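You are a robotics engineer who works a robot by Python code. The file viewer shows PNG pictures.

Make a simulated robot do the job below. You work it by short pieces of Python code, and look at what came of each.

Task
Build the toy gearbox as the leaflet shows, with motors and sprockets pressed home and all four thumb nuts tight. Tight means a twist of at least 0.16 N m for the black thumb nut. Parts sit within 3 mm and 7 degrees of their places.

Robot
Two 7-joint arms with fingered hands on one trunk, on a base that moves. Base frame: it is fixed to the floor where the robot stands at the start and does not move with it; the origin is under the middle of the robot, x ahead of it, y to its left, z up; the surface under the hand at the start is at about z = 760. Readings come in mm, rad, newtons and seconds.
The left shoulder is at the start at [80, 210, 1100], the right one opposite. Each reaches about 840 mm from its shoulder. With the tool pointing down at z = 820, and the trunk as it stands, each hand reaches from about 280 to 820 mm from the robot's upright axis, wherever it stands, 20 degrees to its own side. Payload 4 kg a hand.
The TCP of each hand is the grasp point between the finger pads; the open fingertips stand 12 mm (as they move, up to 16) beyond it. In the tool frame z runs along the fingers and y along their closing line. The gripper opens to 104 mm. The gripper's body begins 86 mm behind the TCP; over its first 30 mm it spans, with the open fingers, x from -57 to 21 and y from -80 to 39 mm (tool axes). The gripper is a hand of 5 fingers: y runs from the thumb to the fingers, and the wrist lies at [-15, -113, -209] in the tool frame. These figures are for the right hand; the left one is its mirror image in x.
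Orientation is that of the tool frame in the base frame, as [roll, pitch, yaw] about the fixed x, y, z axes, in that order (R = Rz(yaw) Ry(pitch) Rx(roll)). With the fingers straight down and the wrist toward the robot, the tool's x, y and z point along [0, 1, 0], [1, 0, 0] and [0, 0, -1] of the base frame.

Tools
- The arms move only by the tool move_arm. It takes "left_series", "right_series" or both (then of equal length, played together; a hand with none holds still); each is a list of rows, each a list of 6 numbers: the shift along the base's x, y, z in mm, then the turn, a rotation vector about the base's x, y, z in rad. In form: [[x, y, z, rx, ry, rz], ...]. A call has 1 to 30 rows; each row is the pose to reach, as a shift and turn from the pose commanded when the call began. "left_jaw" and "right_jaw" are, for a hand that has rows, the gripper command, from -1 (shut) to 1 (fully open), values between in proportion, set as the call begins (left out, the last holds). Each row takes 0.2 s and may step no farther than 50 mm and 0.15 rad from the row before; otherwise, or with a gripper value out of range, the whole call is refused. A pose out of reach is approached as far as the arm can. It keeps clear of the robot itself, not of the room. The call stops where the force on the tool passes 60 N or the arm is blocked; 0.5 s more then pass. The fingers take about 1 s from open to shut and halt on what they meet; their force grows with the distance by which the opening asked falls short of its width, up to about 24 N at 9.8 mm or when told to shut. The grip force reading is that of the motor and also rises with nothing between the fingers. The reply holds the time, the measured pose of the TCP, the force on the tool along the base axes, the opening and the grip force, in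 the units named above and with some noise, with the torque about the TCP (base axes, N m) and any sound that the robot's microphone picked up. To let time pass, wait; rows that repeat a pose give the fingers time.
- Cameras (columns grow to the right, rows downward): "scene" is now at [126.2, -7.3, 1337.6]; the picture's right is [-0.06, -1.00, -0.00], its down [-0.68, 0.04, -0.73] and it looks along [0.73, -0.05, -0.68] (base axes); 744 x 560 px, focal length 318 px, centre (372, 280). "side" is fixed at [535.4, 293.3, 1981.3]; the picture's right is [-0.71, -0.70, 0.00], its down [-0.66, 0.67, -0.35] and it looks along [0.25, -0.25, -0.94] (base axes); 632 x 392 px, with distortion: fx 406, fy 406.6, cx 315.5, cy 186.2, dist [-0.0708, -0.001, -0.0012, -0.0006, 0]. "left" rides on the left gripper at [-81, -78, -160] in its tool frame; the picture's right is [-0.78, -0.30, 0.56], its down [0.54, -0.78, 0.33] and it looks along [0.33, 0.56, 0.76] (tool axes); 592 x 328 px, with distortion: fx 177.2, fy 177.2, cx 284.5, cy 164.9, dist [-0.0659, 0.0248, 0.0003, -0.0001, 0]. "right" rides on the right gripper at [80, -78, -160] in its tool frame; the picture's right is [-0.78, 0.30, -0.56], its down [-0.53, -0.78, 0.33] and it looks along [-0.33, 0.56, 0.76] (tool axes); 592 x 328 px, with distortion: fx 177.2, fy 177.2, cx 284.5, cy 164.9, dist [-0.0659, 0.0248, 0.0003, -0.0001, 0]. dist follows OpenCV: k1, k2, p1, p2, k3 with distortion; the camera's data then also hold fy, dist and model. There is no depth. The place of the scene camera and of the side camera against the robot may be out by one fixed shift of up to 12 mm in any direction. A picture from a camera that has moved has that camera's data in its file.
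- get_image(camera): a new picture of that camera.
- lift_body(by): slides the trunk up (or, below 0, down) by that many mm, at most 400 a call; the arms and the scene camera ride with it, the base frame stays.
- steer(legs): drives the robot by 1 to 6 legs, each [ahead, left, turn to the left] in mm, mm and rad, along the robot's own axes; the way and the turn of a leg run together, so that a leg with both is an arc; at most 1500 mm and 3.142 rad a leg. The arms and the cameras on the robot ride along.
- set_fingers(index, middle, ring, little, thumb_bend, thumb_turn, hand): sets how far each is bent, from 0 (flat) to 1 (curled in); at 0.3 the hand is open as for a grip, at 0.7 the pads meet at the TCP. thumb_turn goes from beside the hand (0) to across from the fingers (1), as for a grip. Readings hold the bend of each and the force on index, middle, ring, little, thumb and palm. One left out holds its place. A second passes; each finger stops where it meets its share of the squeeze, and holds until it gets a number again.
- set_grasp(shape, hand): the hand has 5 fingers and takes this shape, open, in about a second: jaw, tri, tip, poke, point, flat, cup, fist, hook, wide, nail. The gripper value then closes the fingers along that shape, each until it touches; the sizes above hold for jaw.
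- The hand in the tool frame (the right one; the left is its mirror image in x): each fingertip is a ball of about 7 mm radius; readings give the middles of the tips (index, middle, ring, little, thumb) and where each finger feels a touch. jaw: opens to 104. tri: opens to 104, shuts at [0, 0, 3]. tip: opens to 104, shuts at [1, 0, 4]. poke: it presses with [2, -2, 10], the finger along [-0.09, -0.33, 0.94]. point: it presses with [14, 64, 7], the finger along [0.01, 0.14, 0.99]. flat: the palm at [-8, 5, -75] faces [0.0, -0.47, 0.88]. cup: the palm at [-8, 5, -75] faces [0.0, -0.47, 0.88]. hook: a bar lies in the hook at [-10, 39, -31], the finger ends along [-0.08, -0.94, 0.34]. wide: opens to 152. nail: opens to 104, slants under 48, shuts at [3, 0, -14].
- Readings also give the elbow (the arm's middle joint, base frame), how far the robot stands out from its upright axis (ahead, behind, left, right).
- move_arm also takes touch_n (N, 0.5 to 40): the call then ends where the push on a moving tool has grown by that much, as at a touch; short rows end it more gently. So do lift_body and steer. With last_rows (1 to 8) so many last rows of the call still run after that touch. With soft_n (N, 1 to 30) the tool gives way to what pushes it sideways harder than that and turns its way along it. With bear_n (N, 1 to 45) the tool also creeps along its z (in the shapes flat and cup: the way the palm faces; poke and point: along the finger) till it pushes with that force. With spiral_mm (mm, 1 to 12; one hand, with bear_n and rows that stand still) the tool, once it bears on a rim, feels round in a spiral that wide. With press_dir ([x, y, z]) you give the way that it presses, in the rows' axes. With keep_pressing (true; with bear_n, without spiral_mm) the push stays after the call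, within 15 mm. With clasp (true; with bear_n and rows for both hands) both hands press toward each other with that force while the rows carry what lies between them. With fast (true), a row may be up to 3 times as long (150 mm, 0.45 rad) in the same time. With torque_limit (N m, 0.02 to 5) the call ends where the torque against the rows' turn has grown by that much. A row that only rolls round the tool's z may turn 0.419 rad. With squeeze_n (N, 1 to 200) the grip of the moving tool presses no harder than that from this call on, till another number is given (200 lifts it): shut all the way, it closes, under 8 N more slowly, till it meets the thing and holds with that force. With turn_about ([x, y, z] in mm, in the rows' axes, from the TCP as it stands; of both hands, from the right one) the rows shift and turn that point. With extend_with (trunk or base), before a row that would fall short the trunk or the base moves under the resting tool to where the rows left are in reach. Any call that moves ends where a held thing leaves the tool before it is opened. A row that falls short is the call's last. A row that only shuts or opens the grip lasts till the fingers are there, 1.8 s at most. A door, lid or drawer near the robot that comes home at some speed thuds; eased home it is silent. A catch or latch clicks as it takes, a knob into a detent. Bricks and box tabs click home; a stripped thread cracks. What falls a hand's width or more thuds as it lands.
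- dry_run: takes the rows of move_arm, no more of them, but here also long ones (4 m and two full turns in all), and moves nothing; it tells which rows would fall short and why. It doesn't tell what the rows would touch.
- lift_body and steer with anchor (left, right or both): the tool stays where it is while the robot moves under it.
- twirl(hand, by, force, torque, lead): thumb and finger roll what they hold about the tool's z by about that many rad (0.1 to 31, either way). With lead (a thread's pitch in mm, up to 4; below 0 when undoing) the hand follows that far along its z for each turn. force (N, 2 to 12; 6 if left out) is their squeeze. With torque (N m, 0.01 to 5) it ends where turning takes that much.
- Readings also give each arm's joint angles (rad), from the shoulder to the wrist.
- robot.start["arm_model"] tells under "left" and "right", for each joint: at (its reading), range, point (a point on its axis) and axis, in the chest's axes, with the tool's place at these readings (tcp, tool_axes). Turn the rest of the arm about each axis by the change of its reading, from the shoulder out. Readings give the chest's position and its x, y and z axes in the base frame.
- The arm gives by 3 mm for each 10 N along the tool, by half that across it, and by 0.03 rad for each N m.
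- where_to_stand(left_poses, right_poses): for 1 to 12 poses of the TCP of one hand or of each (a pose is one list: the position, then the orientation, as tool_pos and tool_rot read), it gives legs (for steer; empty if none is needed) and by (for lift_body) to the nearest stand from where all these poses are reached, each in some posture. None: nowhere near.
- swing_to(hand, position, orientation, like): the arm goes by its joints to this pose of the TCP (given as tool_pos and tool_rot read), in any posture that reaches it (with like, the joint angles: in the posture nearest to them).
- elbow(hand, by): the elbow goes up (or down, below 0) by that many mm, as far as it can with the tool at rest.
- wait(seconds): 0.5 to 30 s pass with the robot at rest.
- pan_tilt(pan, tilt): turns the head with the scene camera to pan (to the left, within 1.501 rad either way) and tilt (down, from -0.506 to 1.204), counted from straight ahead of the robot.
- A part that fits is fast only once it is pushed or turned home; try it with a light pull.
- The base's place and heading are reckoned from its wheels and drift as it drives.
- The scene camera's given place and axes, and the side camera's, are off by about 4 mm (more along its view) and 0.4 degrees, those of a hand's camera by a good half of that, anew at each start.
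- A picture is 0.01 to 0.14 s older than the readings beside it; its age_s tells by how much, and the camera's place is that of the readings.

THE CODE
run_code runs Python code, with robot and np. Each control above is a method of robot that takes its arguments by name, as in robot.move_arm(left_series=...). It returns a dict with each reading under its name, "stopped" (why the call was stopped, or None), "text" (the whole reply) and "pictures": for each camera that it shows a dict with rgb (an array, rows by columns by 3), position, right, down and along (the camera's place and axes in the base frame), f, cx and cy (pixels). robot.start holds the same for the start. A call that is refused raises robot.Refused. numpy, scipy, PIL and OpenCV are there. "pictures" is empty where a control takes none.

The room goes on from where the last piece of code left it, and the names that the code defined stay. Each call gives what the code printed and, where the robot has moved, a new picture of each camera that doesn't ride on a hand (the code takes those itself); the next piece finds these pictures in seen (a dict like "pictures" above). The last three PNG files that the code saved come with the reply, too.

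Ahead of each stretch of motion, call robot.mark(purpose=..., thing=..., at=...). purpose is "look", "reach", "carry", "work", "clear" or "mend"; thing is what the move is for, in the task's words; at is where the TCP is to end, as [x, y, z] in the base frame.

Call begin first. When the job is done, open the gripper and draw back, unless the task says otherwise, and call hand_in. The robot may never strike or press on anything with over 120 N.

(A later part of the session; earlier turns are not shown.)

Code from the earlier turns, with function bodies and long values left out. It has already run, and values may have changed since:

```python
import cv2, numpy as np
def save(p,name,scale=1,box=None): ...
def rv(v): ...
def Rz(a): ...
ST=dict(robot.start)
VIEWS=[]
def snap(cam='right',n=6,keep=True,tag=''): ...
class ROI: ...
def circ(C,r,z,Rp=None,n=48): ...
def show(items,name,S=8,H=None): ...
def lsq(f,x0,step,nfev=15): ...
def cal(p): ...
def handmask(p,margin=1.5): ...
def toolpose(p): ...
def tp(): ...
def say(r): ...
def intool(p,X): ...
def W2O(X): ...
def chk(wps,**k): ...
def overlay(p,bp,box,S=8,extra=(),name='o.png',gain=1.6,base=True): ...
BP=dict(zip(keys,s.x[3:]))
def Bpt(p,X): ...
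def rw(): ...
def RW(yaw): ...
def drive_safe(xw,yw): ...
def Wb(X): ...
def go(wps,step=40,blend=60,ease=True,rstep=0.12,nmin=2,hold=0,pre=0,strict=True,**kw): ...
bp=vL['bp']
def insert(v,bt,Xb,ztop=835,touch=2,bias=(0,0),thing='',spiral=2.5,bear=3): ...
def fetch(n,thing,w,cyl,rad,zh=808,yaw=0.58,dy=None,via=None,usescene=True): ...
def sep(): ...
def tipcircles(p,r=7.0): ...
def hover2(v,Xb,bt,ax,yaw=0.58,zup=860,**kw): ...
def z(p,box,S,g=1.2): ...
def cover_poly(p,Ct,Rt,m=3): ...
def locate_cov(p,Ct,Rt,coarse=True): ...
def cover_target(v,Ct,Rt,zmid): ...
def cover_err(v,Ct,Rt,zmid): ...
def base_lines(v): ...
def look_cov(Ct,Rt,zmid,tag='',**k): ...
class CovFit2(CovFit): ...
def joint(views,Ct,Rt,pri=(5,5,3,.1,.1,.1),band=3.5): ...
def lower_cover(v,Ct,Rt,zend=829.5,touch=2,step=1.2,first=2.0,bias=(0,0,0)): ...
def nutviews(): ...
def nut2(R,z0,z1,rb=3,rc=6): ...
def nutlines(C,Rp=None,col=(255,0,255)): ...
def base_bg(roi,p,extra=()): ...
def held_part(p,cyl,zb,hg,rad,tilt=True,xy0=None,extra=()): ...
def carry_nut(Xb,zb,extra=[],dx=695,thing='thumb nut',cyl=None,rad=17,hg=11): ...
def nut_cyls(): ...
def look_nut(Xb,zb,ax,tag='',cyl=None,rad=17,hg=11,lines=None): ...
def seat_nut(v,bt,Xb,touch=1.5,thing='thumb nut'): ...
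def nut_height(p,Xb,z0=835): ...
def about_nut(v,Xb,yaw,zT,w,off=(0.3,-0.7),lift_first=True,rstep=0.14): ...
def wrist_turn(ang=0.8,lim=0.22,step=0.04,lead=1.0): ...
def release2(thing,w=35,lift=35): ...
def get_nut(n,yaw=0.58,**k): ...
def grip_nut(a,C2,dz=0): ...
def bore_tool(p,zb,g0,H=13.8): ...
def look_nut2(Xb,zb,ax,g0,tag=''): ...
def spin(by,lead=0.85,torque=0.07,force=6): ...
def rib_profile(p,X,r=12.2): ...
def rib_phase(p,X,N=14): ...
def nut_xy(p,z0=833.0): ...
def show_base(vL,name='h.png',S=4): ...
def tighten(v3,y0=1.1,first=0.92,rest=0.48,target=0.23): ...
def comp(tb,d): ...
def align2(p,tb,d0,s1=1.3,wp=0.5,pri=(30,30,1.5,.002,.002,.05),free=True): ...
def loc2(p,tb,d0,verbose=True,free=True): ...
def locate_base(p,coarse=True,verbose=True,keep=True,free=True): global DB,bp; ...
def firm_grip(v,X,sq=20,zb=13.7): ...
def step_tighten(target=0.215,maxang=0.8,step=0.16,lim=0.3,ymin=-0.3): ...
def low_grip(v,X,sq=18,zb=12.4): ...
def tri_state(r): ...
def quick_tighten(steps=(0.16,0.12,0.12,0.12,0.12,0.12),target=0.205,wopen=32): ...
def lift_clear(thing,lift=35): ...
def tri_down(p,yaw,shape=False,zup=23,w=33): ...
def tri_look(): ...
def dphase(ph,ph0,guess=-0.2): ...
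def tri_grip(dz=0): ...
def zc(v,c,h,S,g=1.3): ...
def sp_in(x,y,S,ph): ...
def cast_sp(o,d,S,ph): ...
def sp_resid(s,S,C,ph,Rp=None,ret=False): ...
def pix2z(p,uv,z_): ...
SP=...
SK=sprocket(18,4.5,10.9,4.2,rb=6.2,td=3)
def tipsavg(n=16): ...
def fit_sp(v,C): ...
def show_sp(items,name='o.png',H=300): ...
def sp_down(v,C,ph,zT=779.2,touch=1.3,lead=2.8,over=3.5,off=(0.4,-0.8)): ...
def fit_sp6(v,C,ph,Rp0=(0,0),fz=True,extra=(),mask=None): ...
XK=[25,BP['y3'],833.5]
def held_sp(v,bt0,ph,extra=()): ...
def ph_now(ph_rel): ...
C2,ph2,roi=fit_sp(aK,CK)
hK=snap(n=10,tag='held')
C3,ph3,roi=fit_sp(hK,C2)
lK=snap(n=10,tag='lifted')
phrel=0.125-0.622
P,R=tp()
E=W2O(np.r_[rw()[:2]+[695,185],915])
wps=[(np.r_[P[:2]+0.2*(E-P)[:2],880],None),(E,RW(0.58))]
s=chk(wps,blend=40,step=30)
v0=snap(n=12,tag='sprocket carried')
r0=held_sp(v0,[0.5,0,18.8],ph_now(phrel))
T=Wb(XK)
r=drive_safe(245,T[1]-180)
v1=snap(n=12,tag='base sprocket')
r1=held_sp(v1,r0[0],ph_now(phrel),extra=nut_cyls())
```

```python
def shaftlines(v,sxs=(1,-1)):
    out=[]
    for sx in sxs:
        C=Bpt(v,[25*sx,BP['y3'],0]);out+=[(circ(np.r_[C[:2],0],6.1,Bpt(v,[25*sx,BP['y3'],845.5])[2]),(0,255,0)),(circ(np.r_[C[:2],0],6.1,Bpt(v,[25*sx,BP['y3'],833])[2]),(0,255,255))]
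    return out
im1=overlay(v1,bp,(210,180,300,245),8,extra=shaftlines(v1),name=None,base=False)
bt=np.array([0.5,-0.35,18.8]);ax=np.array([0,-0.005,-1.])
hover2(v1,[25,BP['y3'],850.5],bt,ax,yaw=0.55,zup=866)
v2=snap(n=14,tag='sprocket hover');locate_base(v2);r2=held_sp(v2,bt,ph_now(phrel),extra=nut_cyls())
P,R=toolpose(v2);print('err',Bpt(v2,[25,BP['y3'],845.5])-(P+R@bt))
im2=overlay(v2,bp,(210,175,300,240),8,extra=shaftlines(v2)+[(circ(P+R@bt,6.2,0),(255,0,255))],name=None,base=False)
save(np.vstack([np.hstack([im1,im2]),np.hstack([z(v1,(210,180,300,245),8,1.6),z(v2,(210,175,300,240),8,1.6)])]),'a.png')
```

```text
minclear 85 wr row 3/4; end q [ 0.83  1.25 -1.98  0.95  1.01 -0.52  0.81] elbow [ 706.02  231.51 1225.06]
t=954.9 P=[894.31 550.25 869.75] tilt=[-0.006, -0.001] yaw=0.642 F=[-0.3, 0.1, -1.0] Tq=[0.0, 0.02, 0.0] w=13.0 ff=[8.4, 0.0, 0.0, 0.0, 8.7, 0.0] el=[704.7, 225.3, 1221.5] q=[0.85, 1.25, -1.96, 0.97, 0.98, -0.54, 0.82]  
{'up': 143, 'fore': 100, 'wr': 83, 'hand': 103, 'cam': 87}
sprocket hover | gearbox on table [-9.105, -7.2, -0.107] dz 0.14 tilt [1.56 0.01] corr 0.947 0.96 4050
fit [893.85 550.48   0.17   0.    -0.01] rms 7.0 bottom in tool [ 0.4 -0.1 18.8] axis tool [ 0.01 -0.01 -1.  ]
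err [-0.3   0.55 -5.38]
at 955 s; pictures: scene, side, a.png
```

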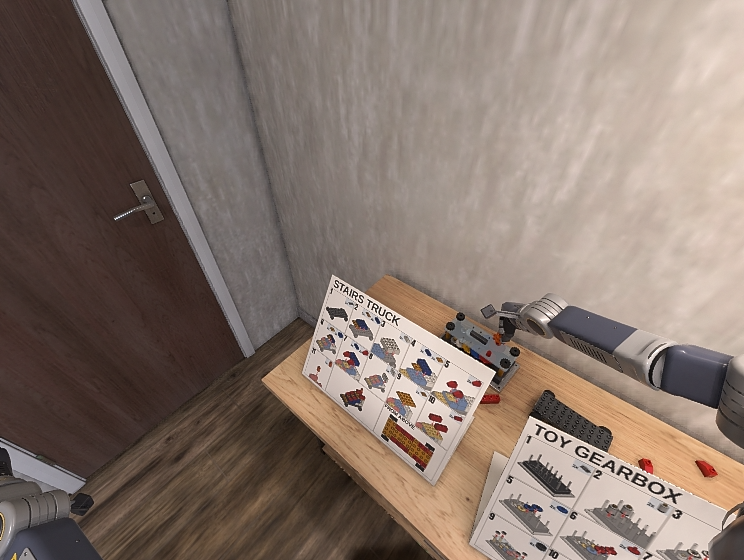

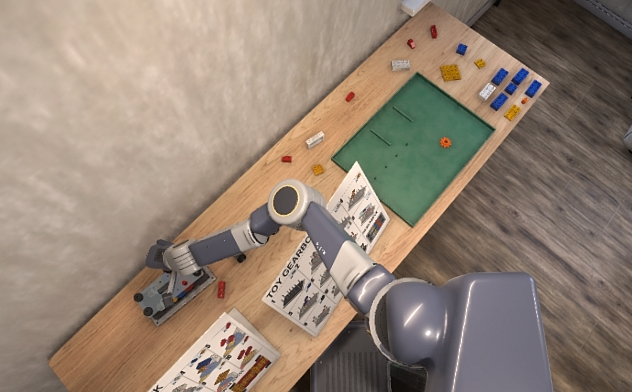

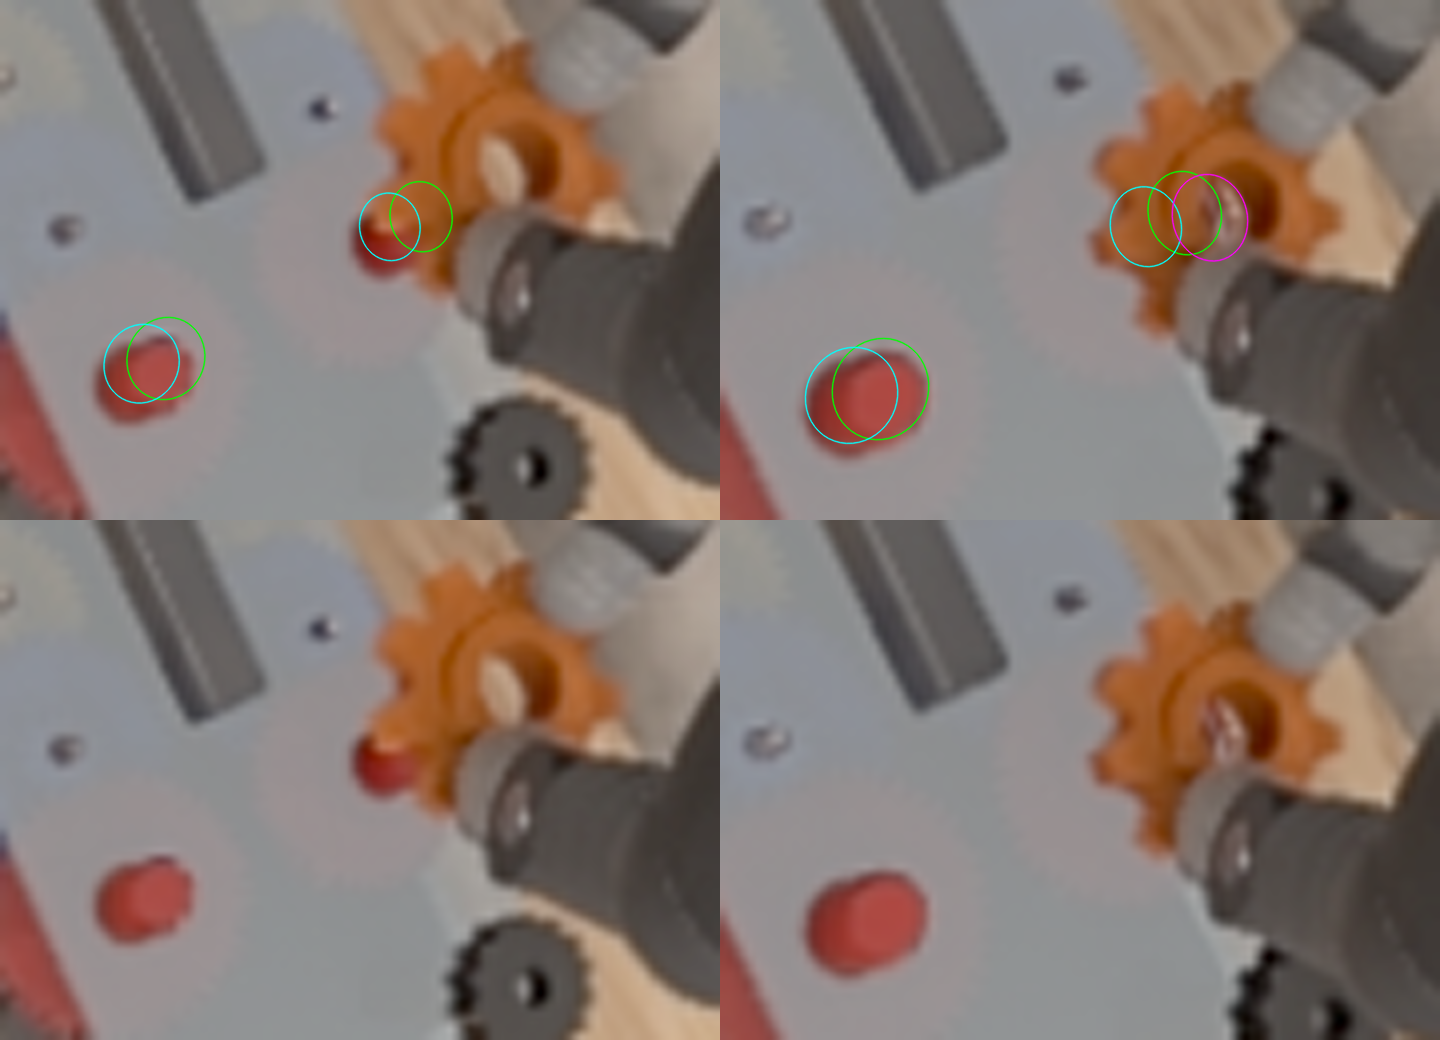

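```python
print(BP)
def allines(v):
    L=shaftlines(v)
    for sx in(1,-1):
        for sy in(1,-1):
            C=Bpt(v,[24.9*sx,83.8*sy,846.5]);L+=[(circ(C,12.4,0),(0,255,0)),(circ(C,3,0),(0,255,0))]
        for i in range(3): L+=[(circ(Bpt(v,[25*sx,BP['y%d'%i],833]),2.3,0),(255,255,0))]
    return L
a=overlay(v1,bp,(160,110,300,290),5,extra=allines(v1),name=None,base=False);b=overlay(v2,bp,(160,100,300,280),5,extra=allines(v2),name=None,base=False);save(np.hstack([a,b]),'a.png')
```

```text
{'zt': 791, 'a': 25, 'ym': 59.1, 'y0': 39.1, 'y1': 15.1, 'y2': -11.8, 'y3': -38.6, 'zpin': 835, 'sa': 24.9, 'sy': 83.8, 'zs': 838, 'bx': np.float64(41.29206373334863), 'by': np.float64(93.07253827117687), 'px': np.float64(55.053941855749), 'py': np.float64(106.63293063386296), 'zp': np.float64(770.2318840105839), 'kx': np.float64(47.10182729682238), 'ky': np.float64(99.88678920007011)}
at 955 s; pictures: a.png
```

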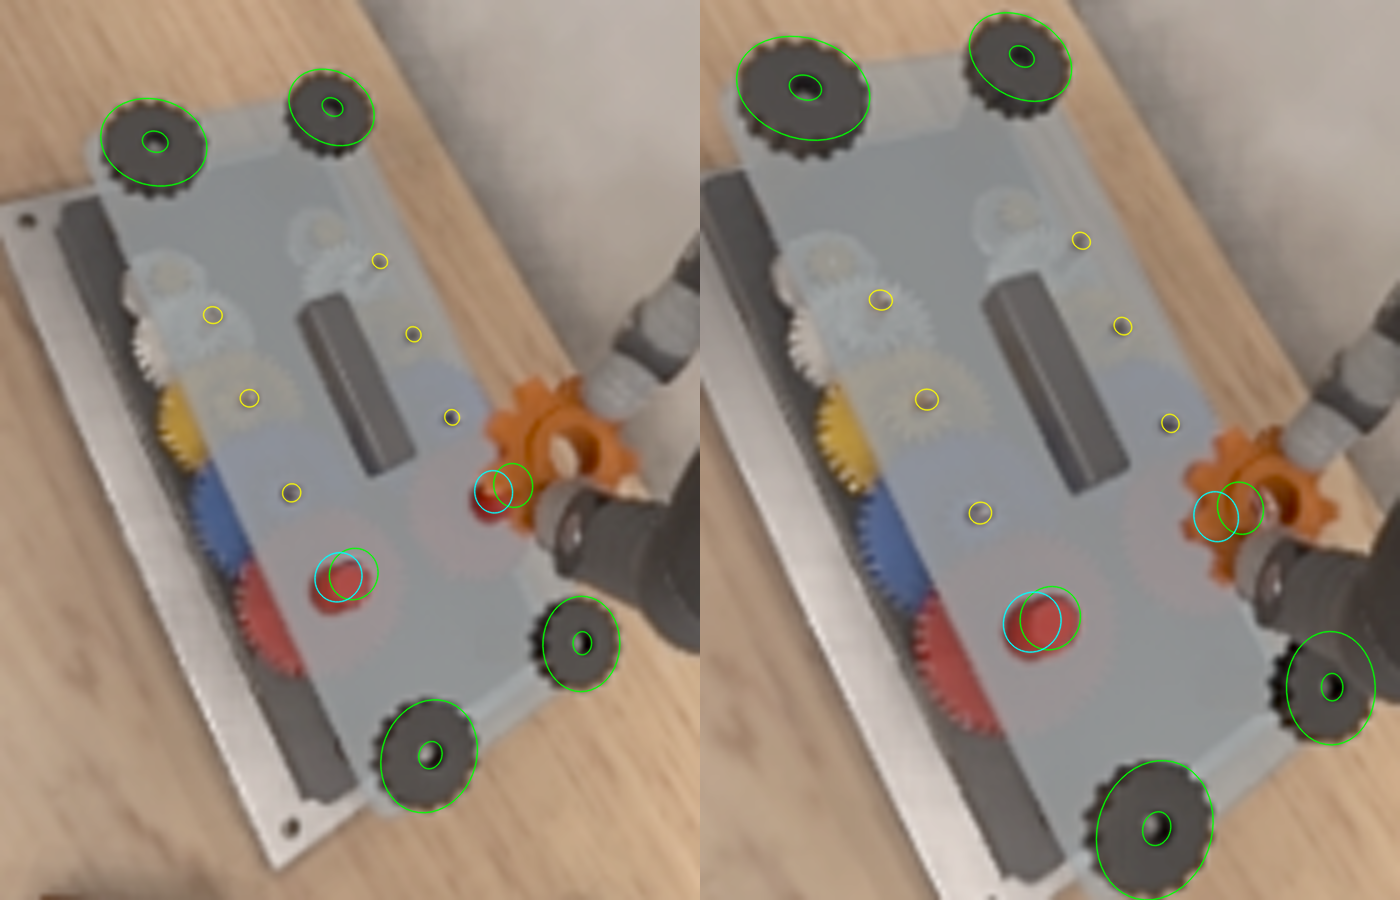

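```python
def fit_shaft(v,sx,H=12.5,r=6.1,mask=None):
    q=cal(v);C0=Bpt(v,[25*sx,BP['y3'],833]);cy=[(0,0,r,0,H,[],10)]
    roi=ROI(q,C0+[0,0,6],13,mask=handmask(v,3) if mask is None else mask)
    if roi.m.mean()<0.75: return None
    x,e=lsq(lambda x:roi.resid(cy,np.r_[x,C0[2]],bgord=1),C0[:2]+[0,-1],.3,20);d=Rz(-v['bp'][2])@np.r_[x-C0[:2],0]
    return d[:2],e,(roi,cy,np.r_[x,C0[2]],None)
its=[]
for i,v in enumerate(VIEWS):
    if i>=165 and 'bp' in v and v.get('cam')=='right' and toolpose(v)[0][2]>865:
        out=[]
        for sx in(-1,1):
            try: f=fit_shaft(v,sx)
            except Exception as e: f=None
            out.append(None if f is None else (np.round(f[0],1).tolist(),round(f[1],1)))
            if f is not None and i>=len(VIEWS)-14: its.append(f[2])
        print(i,v['tag'],np.round(toolpose(v)[0]-Bpt(v,[0,0,833])),out)
show(its[-6:],'o.png',H=200)
```

```text
170 left [-12.  78.  87.] [([-0.1, -0.1], np.float64(9.1)), None]
175 base thumb nut [  21. -116.   84.] [([-0.5, -0.7], np.float64(7.7)), ([-1.0, -0.8], np.float64(9.1))]
184 left [ 17. -82.  87.] [([-0.6, -0.6], np.float64(9.1)), ([-0.8, -0.7], np.float64(9.4))]
189 base thumb nut [ 11. -77.  82.] [([-0.7, -0.6], np.float64(7.0)), ([-0.9, -0.6], np.float64(8.9))]
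196 after slip [ 38. -74.  34.] [([-0.6, -0.2], np.float64(8.8)), ([-1.5, -0.1], np.float64(10.9))]
201 after slip3 [ 25. -74.  35.] [([-0.7, -0.5], np.float64(8.7)), ([-1.3, -0.5], np.float64(10.1))]
202 tri above [ 25. -84.  33.] [([-1.1, -1.2], np.float64(7.0)), ([-1.4, -1.1], np.float64(9.9))]
206 left [ 21. -81.  87.] [([-0.6, -0.9], np.float64(6.7)), ([-1.2, -0.5], np.float64(9.9))]
211 base thumb nut [ -4. 101.  80.] [([-0.2, 0.5], np.float64(7.7)), ([-0.7, 0.6], np.float64(10.7))]
216 tri above [-26.  82.  33.] [([-0.7, -0.3], np.float64(5.3)), ([-0.8, -0.7], np.float64(10.6))]
222 left [ 2. 86. 85.] [([-0.2, 0.7], np.float64(8.7)), ([-0.9, 0.9], np.float64(9.8))]
235 base sprocket [ 15. -32.  80.] [([-0.6, 0.1], np.float64(7.2)), ([-0.7, 0.7], np.float64(11.6))]
236 sprocket hover [ 26. -39.  37.] [([-0.7, 0.1], np.float64(6.9)), None]
at 955 s; pictures: o.png
```

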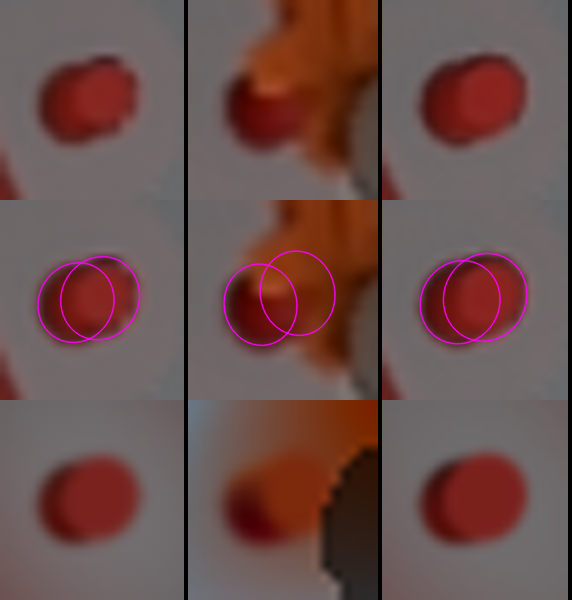

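```python
def shaftlines(v,sxs=(1,-1)):
    return [(circ(Bpt(v,[25*sx,BP['y3'],z_]),6.1,0),c) for sx in sxs for z_,c in((845.5,(0,255,0)),(833,(0,255,255)))]
bt=np.array([0.45,-0.2,18.8]);XS=[24.6,-38.7,834]
insert(v2,bt,XS,ztop=845.5,touch=2,thing='sprocket',spiral=0)
v3=snap(n=14,tag='sprocket on shaft');locate_base(v3);r3=held_sp(v3,bt,ph_now(phrel),extra=nut_cyls())
P,R=toolpose(v3);print('err',Bpt(v3,[24.6,-38.7,845.5])-(P+R@r3[0]),ST['right_fingertips'][0],ST['right_fingertips'][4],ST['right_touch'])
save(np.hstack([z(v,(235,170,315,235),9,1.6) for v in (v2,v3)]),'a.png')
```

```text
t=957.2 P=[895.02 551.48 860.41] tilt=[-0.007, -0.001] yaw=0.642 F=[0.4, -0.8, -0.4] Tq=[0.0, -0.02, -0.02] w=13.0 ff=[8.3, 0.0, 0.0, 0.1, 8.6, 0.1] el=[706.2, 234.0, 1218.6] q=[0.83, 1.23, -1.98, 0.94, 0.98, -0.52, 0.83] STOP:stopped in row 9 (right hand): the force on the tool changed by as much as was asked; the commanded pose now lies on the row's line, as far along as the tool got stopped in row 9 (right hand): the force on the tool changed by as much as was asked; the commanded pose now lies on the row's line, as far along as the tool got
depth below tip 4.0 of 11.5
sprocket on shaft | gearbox on table [-9.123, -7.196, -0.107] dz -0.51 tilt [1.87 0.14] corr 0.936 0.96 4050
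fit [894.83 551.58   0.18  -0.08  -0.05] rms 6.1 bottom in tool [-0.31 -0.01 18.78] axis tool [ 0.1   0.   -0.99]
err [-1.01 -0.15  3.29] [0.0, 15.5, 3.4] [-1.2, -15.6, 3.1] [[0.5, 15.8, 11.6], None, None, None, [-2.3, -15.1, 10.0]]
at 957 s; pictures: scene, side, a.png
```

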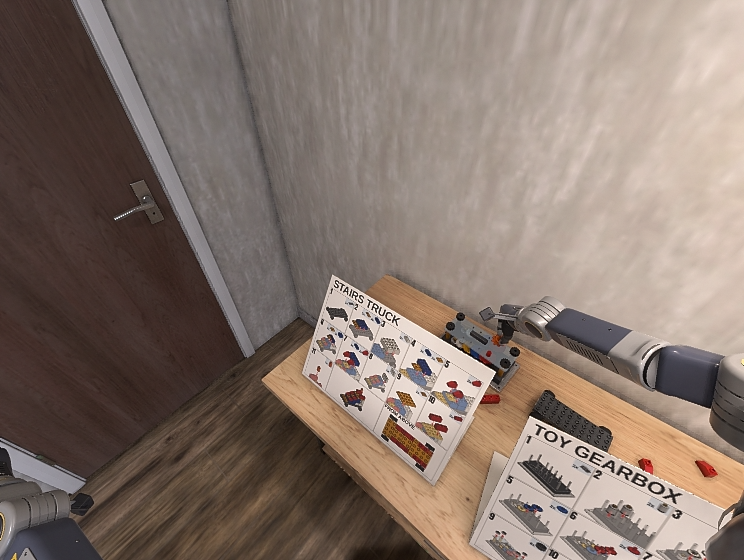

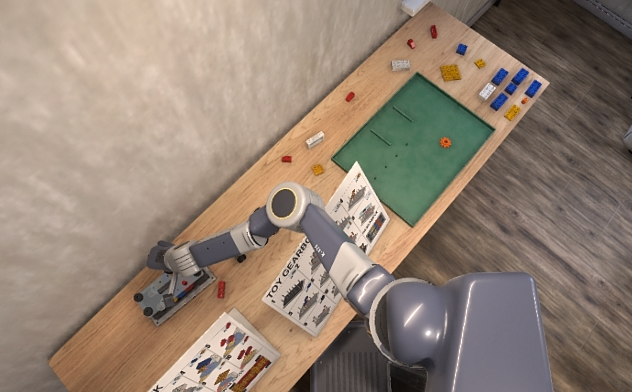

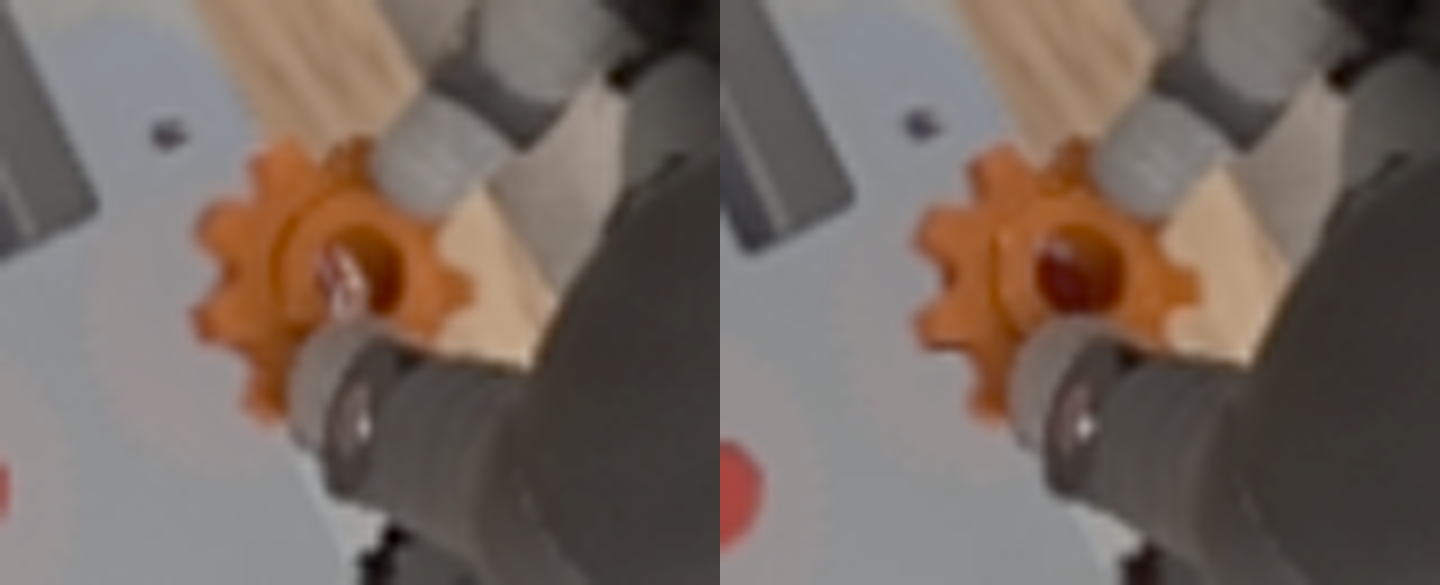

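```python
P,R=toolpose(v3);d=R@np.array([-0.8,0,0]);d[2]=0
robot.mark(purpose='work',thing='sprocket',at=list(P+d-[0,0,7]))
rows=[list(map(float,np.r_[d[:2],-z_,0,0,0])) for z_ in np.arange(0.3,11,0.7)]
r=say(robot.move_arm(right_series=rows,touch_n=5));print(r.get('sound'),[l for l in r['text'].split('\n') if 'sound' in l.lower() or 'click' in l.lower() or 'snap' in l.lower()])
v4=snap(n=14,tag='sprocket on shaft');locate_base(v4);r4=held_sp(v4,bt,ph_now(phrel),extra=nut_cyls())
P,R=toolpose(v4);print('err',Bpt(v4,[25,-38.6,845.5])-(P+R@r4[0]),ST['right_fingertips'][0],ST['right_fingertips'][4],ST['right_touch'])
save(np.hstack([z(v,(235,170,315,235),9,1.6) for v in (v3,v4)]),'a.png')
```

```text
t=960.7 P=[896.03 551.15 852.73] tilt=[-0.003, 0.002] yaw=0.643 F=[2.0, 0.9, 4.0] Tq=[0.06, -0.03, -0.04] w=13.1 ff=[9.5, 0.1, 0.0, 0.1, 8.3, 0.0] el=[706.3, 234.0, 1212.4] q=[0.82, 1.21, -1.97, 0.92, 0.98, -0.5, 0.82]  heard: snap
None ['heard: snap']
sprocket on shaft | gearbox on table [-9.122, -7.061, -0.106] dz 0.16 tilt [ 2.44 -1.22] corr 0.934 0.959 4050
fit [896.47 551.35   0.18  -0.04  -0.02] rms 5.6 bottom in tool [-0.35  0.47 18.79] axis tool [ 0.04  0.01 -1.  ]
err [-1.79  0.42 11.65] [0.0, 15.5, 3.4] [0.0, -15.3, 3.6] [[0.4, 16.4, 12.2], None, None, None, [-1.6, -14.9, 9.6]]
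at 961 s; pictures: scene, side, a.png
```

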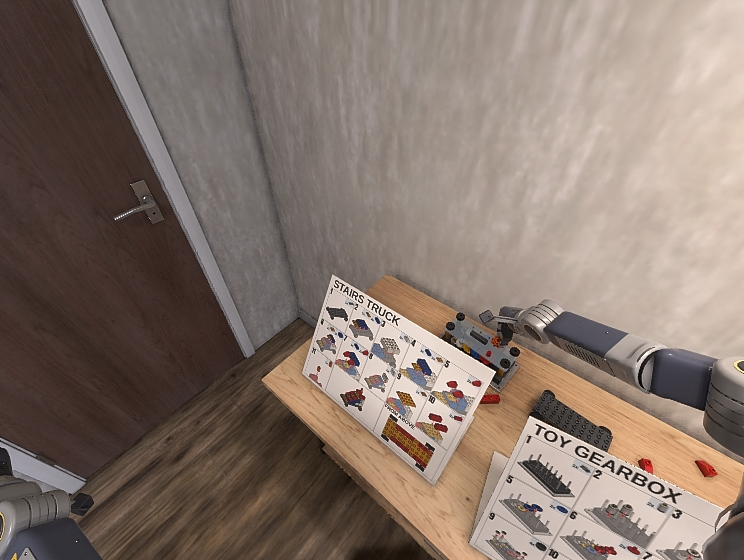

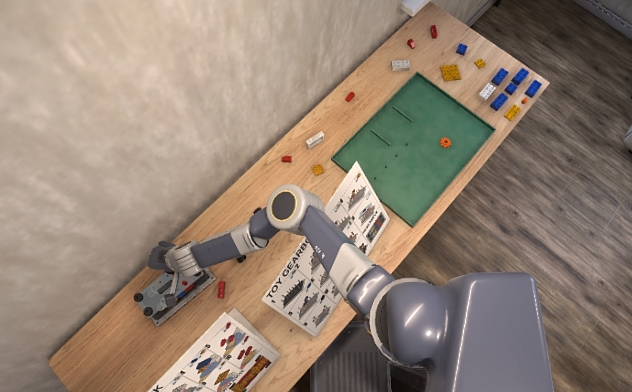

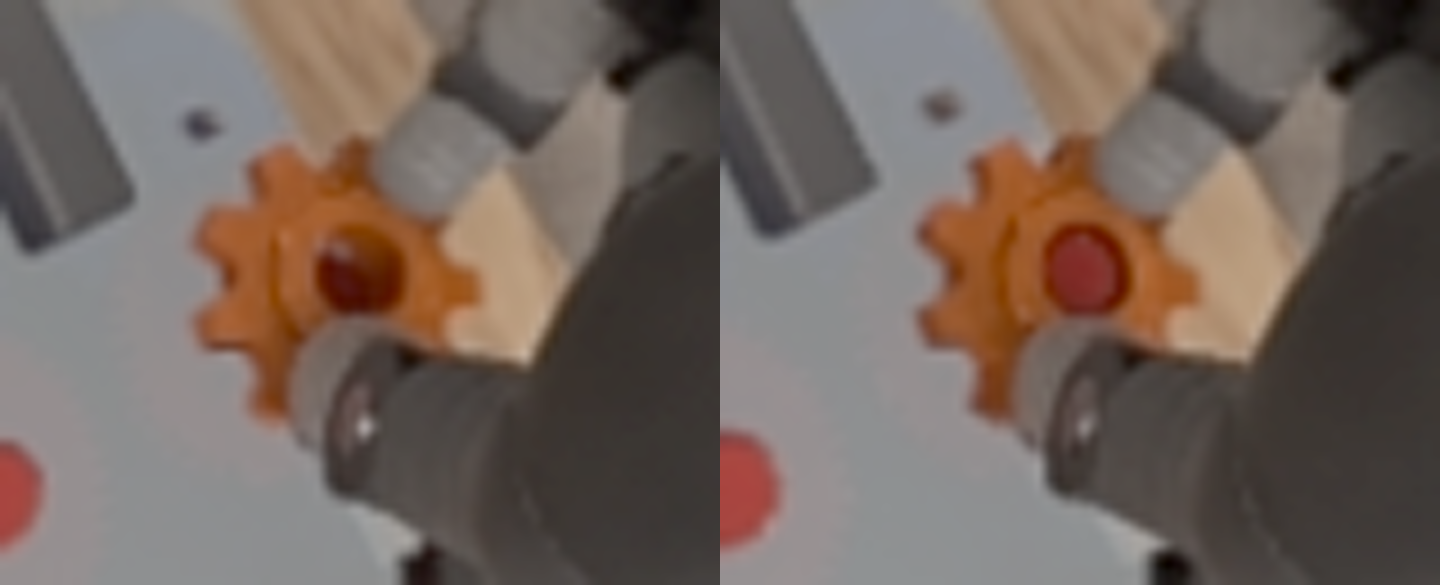

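```python
r=say(robot.move_arm(right_series=[[0,0,-1.2,0,0,0],[0,0,-2.4,0,0,0],[0,0,-2.4,0,0,0],[0,0,-2.4,0,0,0]]));F0=ST['right_force'][2]
v5=snap(n=10,tag='sprocket pressed');locate_base(v5);r5=held_sp(v5,bt,ph_now(phrel),extra=nut_cyls());P,R=toolpose(v5);print('bottom rel. cover',(P+R@r5[0])-Bpt(v5,[25,-38.6,833]))
r=say(robot.move_arm(right_series=[[0,0,z_,0,0,0] for z_ in (2.4,4.5,5.7,6.7,6.7,6.7)]));print(ST['right_fingertips'][0],ST['right_fingertips'][4],r.get('right_touch'))
v6=snap(n=10,tag='sprocket pulled');locate_base(v6);r6=held_sp(v6,bt,ph_now(phrel),extra=nut_cyls());P,R=toolpose(v6);print('bottom rel. cover',(P+R@r6[0])-Bpt(v6,[25,-38.6,833]))
save(np.hstack([z(v,(235,170,315,235),9,1.6) for v in (v5,v6)]),'a.png')
```

```text
t=961.6 P=[895.89 551.17 852.53] tilt=[-0.001, 0.003] yaw=0.642 F=[1.8, -1.2, 8.3] Tq=[0.04, -0.03, -0.03] w=13.1 ff=[9.7, 0.0, 0.0, 0.0, 9.1, 0.0] el=[705.9, 233.5, 1216.1] q=[0.82, 1.21, -1.97, 0.91, 0.97, -0.5, 0.82]  
sprocket pressed | gearbox on table [-9.151, -7.09, -0.107] dz 0.13 tilt [ 2.04 -0.88] corr 0.932 0.959 4050
fit [896.67 551.35   0.19  -0.04  -0.03] rms 5.6 bottom in tool [-0.61  0.7  18.79] axis tool [ 0.06  0.   -1.  ]
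bottom rel. cover [ 1.99 -0.48  0.65]
t=962.9 P=[895.46 550.2  854.45] tilt=[-0.003, -0.002] yaw=0.644 F=[2.8, 1.0, -1.6] Tq=[0.02, -0.02, 0.03] w=13.0 ff=[7.8, 0.1, 0.0, 0.1, 5.6, 0.0] el=[704.8, 232.8, 1215.2] q=[0.83, 1.22, -1.97, 0.93, 0.96, -0.51, 0.83]  
[0.8, 15.1, 4.2] [0.3, -11.5, 1.5] [[1.4, 14.8, 11.7], None, None, None, [-0.7, -12.2, 11.3]]
sprocket pulled | gearbox on table [-9.109, -7.132, -0.107] dz 0.06 tilt [ 1.12 -1.48] corr 0.935 0.96 4050
fit [894.59 549.21   0.23   0.03  -0.13] rms 5.7 bottom in tool [-0.51 -0.71 18.76] axis tool [ 0.05 -0.12 -0.99]
bottom rel. cover [ 0.68 -1.21  2.64]
at 963 s; pictures: scene, side, a.png
```

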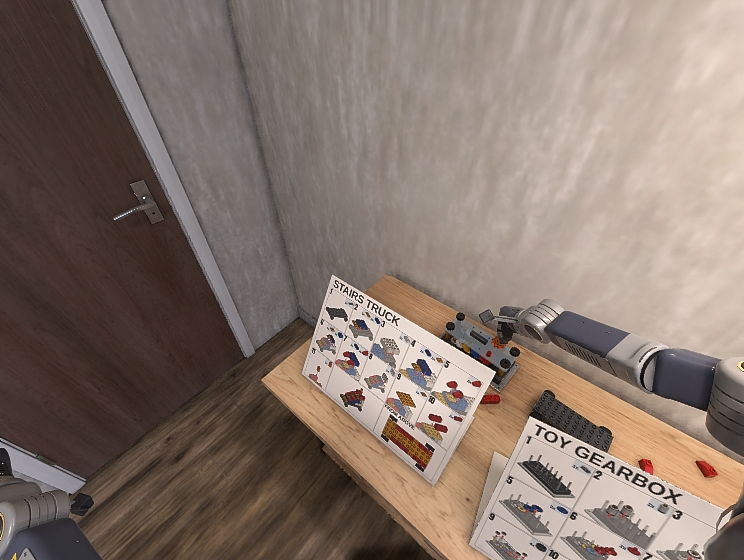

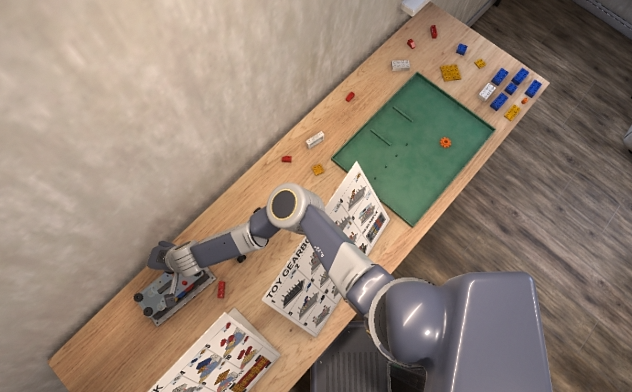

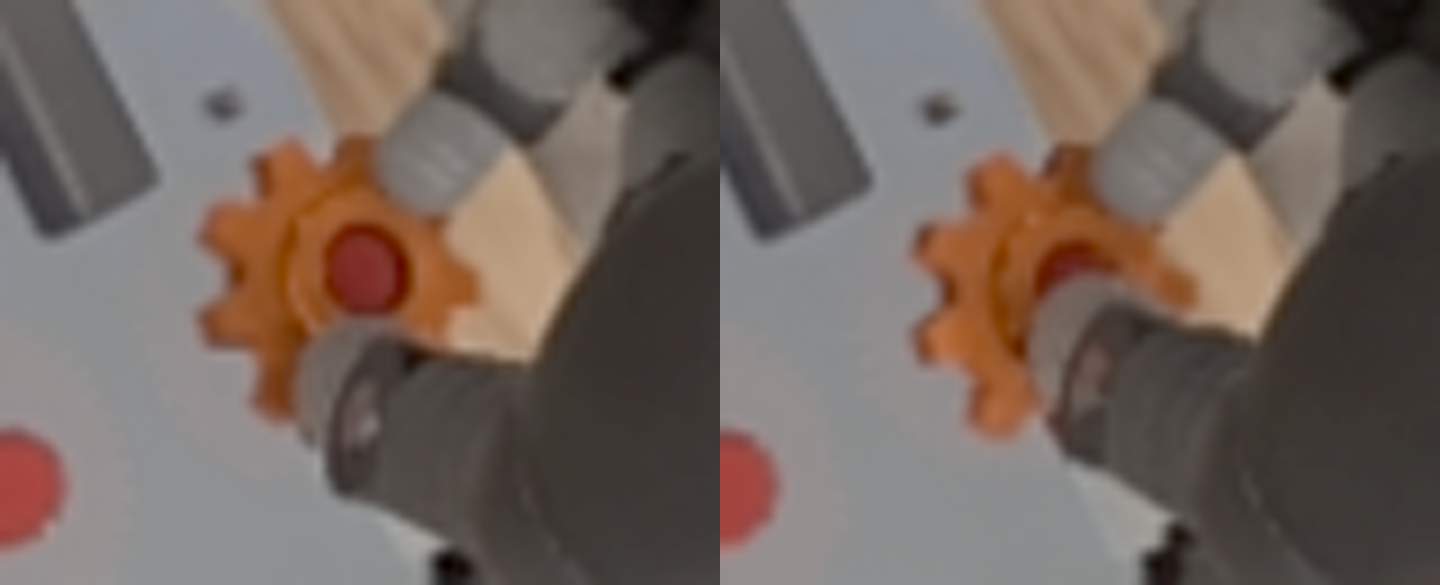

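```python
v7=release2('sprocket',22,30)
def seat_sp(v,sx,ph0=None,extra=None):
    C=Bpt(v,[25*sx,BP['y3'],833.7]);roi=ROI(cal(v),C+[0,0,4],25,ss=4,mask=handmask(v,2.5));base_bg(roi,v,nut_cyls())
    ph=min((np.sum(sp_resid(roi,SP,C,a)**2),a) for a in np.arange(0,0.69,0.07))[1]
    # free height on the known axis, free tilt
    mk=lambda x:(C+[0,0,x[0]]+[0,0,4.5]-rv([x[2],x[3],0])@[0,0,4.5],x[1],rv([x[2],x[3],0]))
    x,e=lsq(lambda x:sp_resid(roi,SP,*mk(x)),[0,ph,0,0],[.5,.02,.02,.02],25);print('sprocket',sx,'bottom z',round(833.7+x[0],1),'tilt',x[2:],'rms',round(e,1),'seen',round(roi.m.mean(),2))
    return (roi,)+mk(x)
it=seat_sp(v7,1);show_sp([it]);save(z(v7,(170,130,310,290),6,1.5),'a.png')
```

```text
t=964.4 P=[895.07 550.22 854.63] tilt=[-0.005, -0.002] yaw=0.644 F=[0.3, -0.2, -0.9] Tq=[0.01, -0.02, -0.04] w=23.6 ff=[0.0, 0.0, 0.0, 0.0, 0.0, 0.0] el=[704.8, 232.8, 1215.2] q=[0.83, 1.22, -1.97, 0.92, 0.97, -0.51, 0.82]  
minclear 83 wr row 0/5; end q [ 0.88  1.34 -1.94  1.11  1.01 -0.62  0.83] elbow [ 711.86  217.76 1252.61]
t=965.8 P=[882.37 559.84 920.12] tilt=[-0.001, 0.001] yaw=0.672 F=[-0.9, 0.0, 0.1] Tq=[-0.01, -0.02, 0.02] w=23.5 ff=[0.0, 0.0, 0.0, 0.0, 0.0, 0.0] el=[714.3, 211.1, 1251.2] q=[0.89, 1.35, -1.93, 1.14, 1.0, -0.64, 0.84]  
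{'up': 173, 'fore': 116, 'wr': 99, 'hand': 116, 'cam': 87}
left | gearbox on table [-9.258, -7.073, -0.107] dz -0.48 tilt [ 2.76 -2.01] corr 0.932 0.98 4050
sprocket 1 bottom z 838.4 tilt [0.11 0.01] rms 7.3 seen 0.8
at 966 s; pictures: scene, side, o.png, a.png
```

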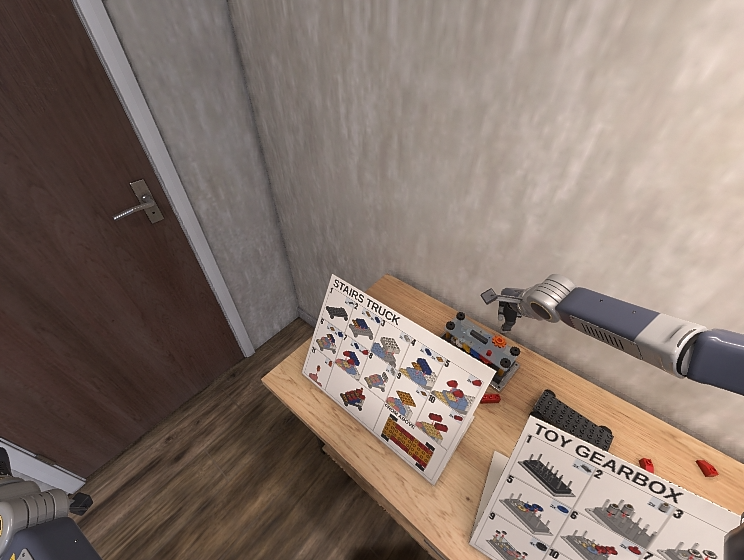

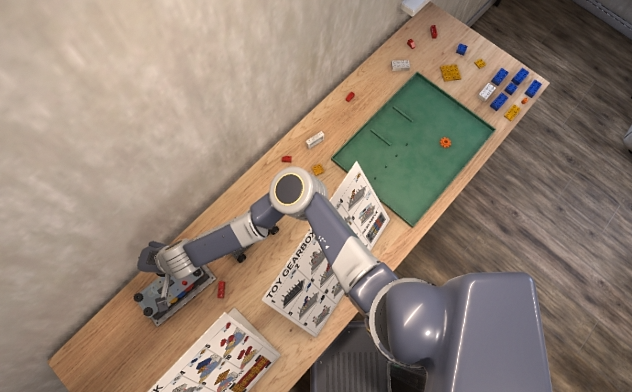

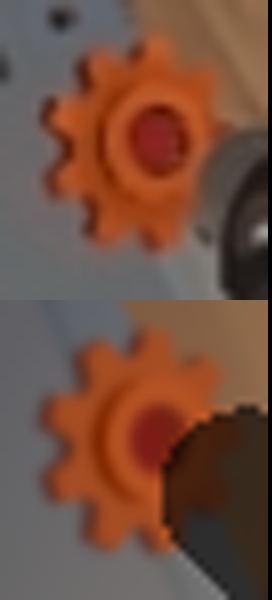

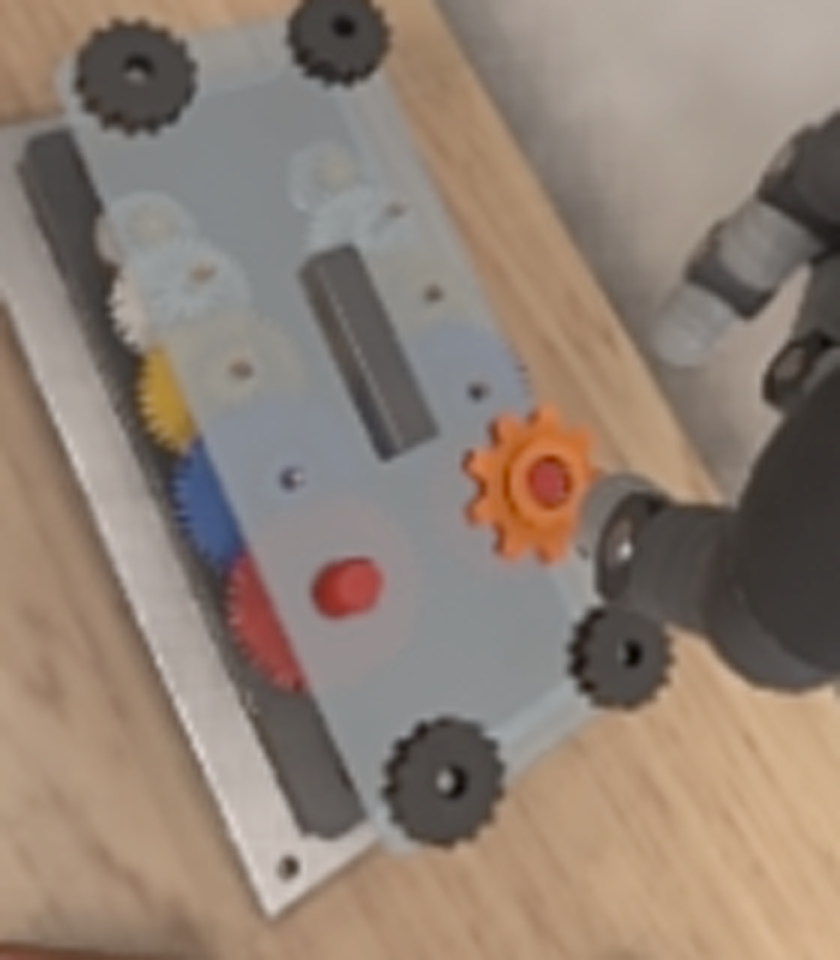

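```python
_cast_sp0=cast_sp
def cast_sp(o,d,S,ph):
    lab=_cast_sp0(o,d,S,ph)
    if 'sh' in S:
        H=S['t']+S['hh'];z_=H+S['sh'];x,y=(o[0]+d[:,0]*(z_-o[2])/d[:,2],o[1]+d[:,1]*(z_-o[2])/d[:,2]);r=np.hypot(x,y)
        lab[lab==41]=31;lab[(r<S.get('rs',5.3))&((lab==31)|(S['sh']>0))]=41
    return lab
def seat_multi(vs,sx,verbose=True,masks=None):
    rois=[]
    for k,v in enumerate(vs):
        C=Bpt(v,[25*sx,BP['y3'],836]);roi=ROI(cal(v),C+[0,0,4],25,ss=4,mask=handmask(v,2.0) if masks is None else masks[k]);base_bg(roi,v,nut_cyls());rois.append((roi,v))
    def mk(x,v):
        Rb=Rz(v['bp'][2]);Rp=Rb@rv([x[4],x[5],0])@Rb.T;return dict(SP,sh=x[6]),Bpt(v,[25*sx+x[0],BP['y3']+x[1],x[2]+4.5])-Rp@[0,0,4.5],x[3]+v['bp'][2],Rp
    f=lambda x:np.concatenate([sp_resid(roi,*mk(x,v)) for roi,v in rois])
    ph=min((np.sum(f([0,0,837,a,0,0,0])**2),a) for a in np.arange(0,0.69,0.07))[1]
    x,e=lsq(f,[0,0,837,ph,0,0,0],[.3,.3,.7,.02,.03,.03,.5],30)
    print('sprocket',sx,'dxy',np.round(x[:2],1),'bottom z',round(x[2],1),'tilt deg',np.round(np.degrees(x[4:6]),1),'shaft over hub',round(x[6],1),'rms',round(e,1))
    ims=[]
    for roi,v in rois:
        S_=300/roi.h;rs=lambda a:cv2.resize(np.clip(a,0,255).astype(np.uint8),None,fx=S_,fy=S_,interpolation=cv2.INTER_CUBIC)
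        ims.append(np.vstack([rs(roi.img),rs(sp_resid(roi,*mk(x,v),ret=True)*(0.4+0.6*(roi.m[...,None]>0)))]))
    Hh=max(i.shape[0] for i in ims);return np.hstack([np.pad(i,((0,Hh-i.shape[0]),(0,4),(0,0))) for i in ims])
v7b=snap(n=30,tag='left');locate_base(v7b)
a=seat_multi([v7b],1);b=seat_multi([v4,v7b],1);save(np.hstack([a,np.pad(b,((0,max(0,a.shape[0]-b.shape[0])),(0,0),(0,0)))[:a.shape[0]]]),'o.png')
print([ (i,v['tag'],v.get('cam')) for i,v in enumerate(VIEWS) if v.get('cam')!='right'])
import os;print([f for f in os.listdir('.') if f.endswith('.png')])
```

```text
left | gearbox on table [-9.268, -7.063, -0.107] dz -0.46 tilt [ 2.81 -2.  ] corr 0.933 0.98 4050
sprocket 1 dxy [ 4.9 -1.4] bottom z 828.4 tilt deg [ 2.8 -1.6] shaft over hub -0.3 rms 6.9
sprocket 1 dxy [ 4.7 -1. ] bottom z 828.5 tilt deg [ 1.8 -1.7] shaft over hub -0.4 rms 7.2
[(1, 'hi0', 'scene'), (8, '', 'scene'), (15, 'tray full', 'scene'), (111, 'gears done', 'scene'), (138, 'tray s4', 'scene'), (142, 'cover', 'scene')]
['r1.png', 'r.png', 'a.png', 'c.png', 's.png', 'h.png', 'l.png', 'o.png', 'f.png', 'm.png', 'b.png']
at 966 s; pictures: o.png
```

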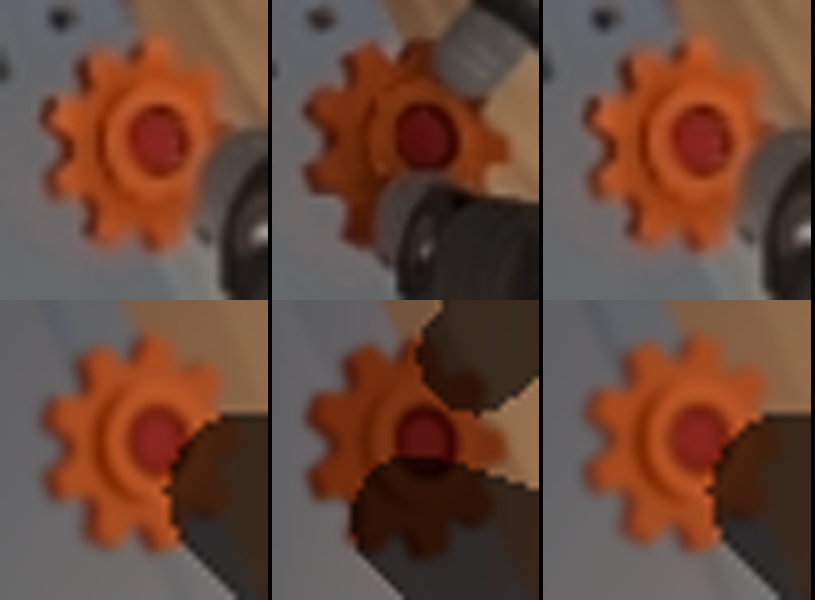

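```python
vK,CK,it=fetch('k2','sprocket',20.5,SK,24,zh=803,yaw=0.55)
CK,phK,roi=fit_sp(vK,CK);print(intool(vK,CK),round(sep(),1),'yaw',np.arctan2(tp()[1][1,1],tp()[1][0,1]))
show_sp([(roi,CK,phK,None)])
s=snap('scene',n=10,keep=False);save(cv2.resize(s['rgb'],None,fx=2,fy=2,interpolation=cv2.INTER_CUBIC),'c.png')
```

```text
drive clearance (np.float64(55.195804752054414), 'cam')
leg [-608.15 -604.1     0.  ] world [ 242.35 -580.  ] 0.79 None
t=970.8 P=[ 963.88 -294.65  920.9 ] tilt=[-0.004, -0.001] yaw=0.673 F=[0.0, -0.1, -0.5] Tq=[-0.01, -0.03, -0.01] w=23.5 ff=[0.0, 0.0, 0.0, 0.0, 0.0, 0.0] el=[796.0, -638.4, 1250.6] q=[0.89, 1.35, -1.93, 1.14, 1.0, -0.64, 0.84]  
scene: shift [-2.19 -5.29] 14.8
minclear 273 cam row 1/11; end q [ 1.17  0.85 -2.38  1.75 -0.11 -1.11  1.69] elbow [ 723.97 -694.83 1123.38]
t=974.0 P=[ 677.45 -366.47  802.43] tilt=[0.002, 0.005] yaw=0.643 F=[-0.4, 0.1, 0.6] Tq=[0.01, 0.0, 0.03] w=23.2 ff=[0.0, 0.0, 0.0, 0.0, 0.0, 0.1] el=[725.0, -698.1, 1122.1] q=[1.16, 0.85, -2.37, 1.75, -0.11, -1.11, 1.69]  
hand: [ 679.29 -368.16  763.7 ] vs expected [ 1.3 -1.8] 11.7
sprocket [ 679.56 -368.41    0.09] 5.9
[-2.94  0.33 38.73] 35.0 yaw 0.6428214024709913
at 974 s; pictures: scene, side, o.png, c.png
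```

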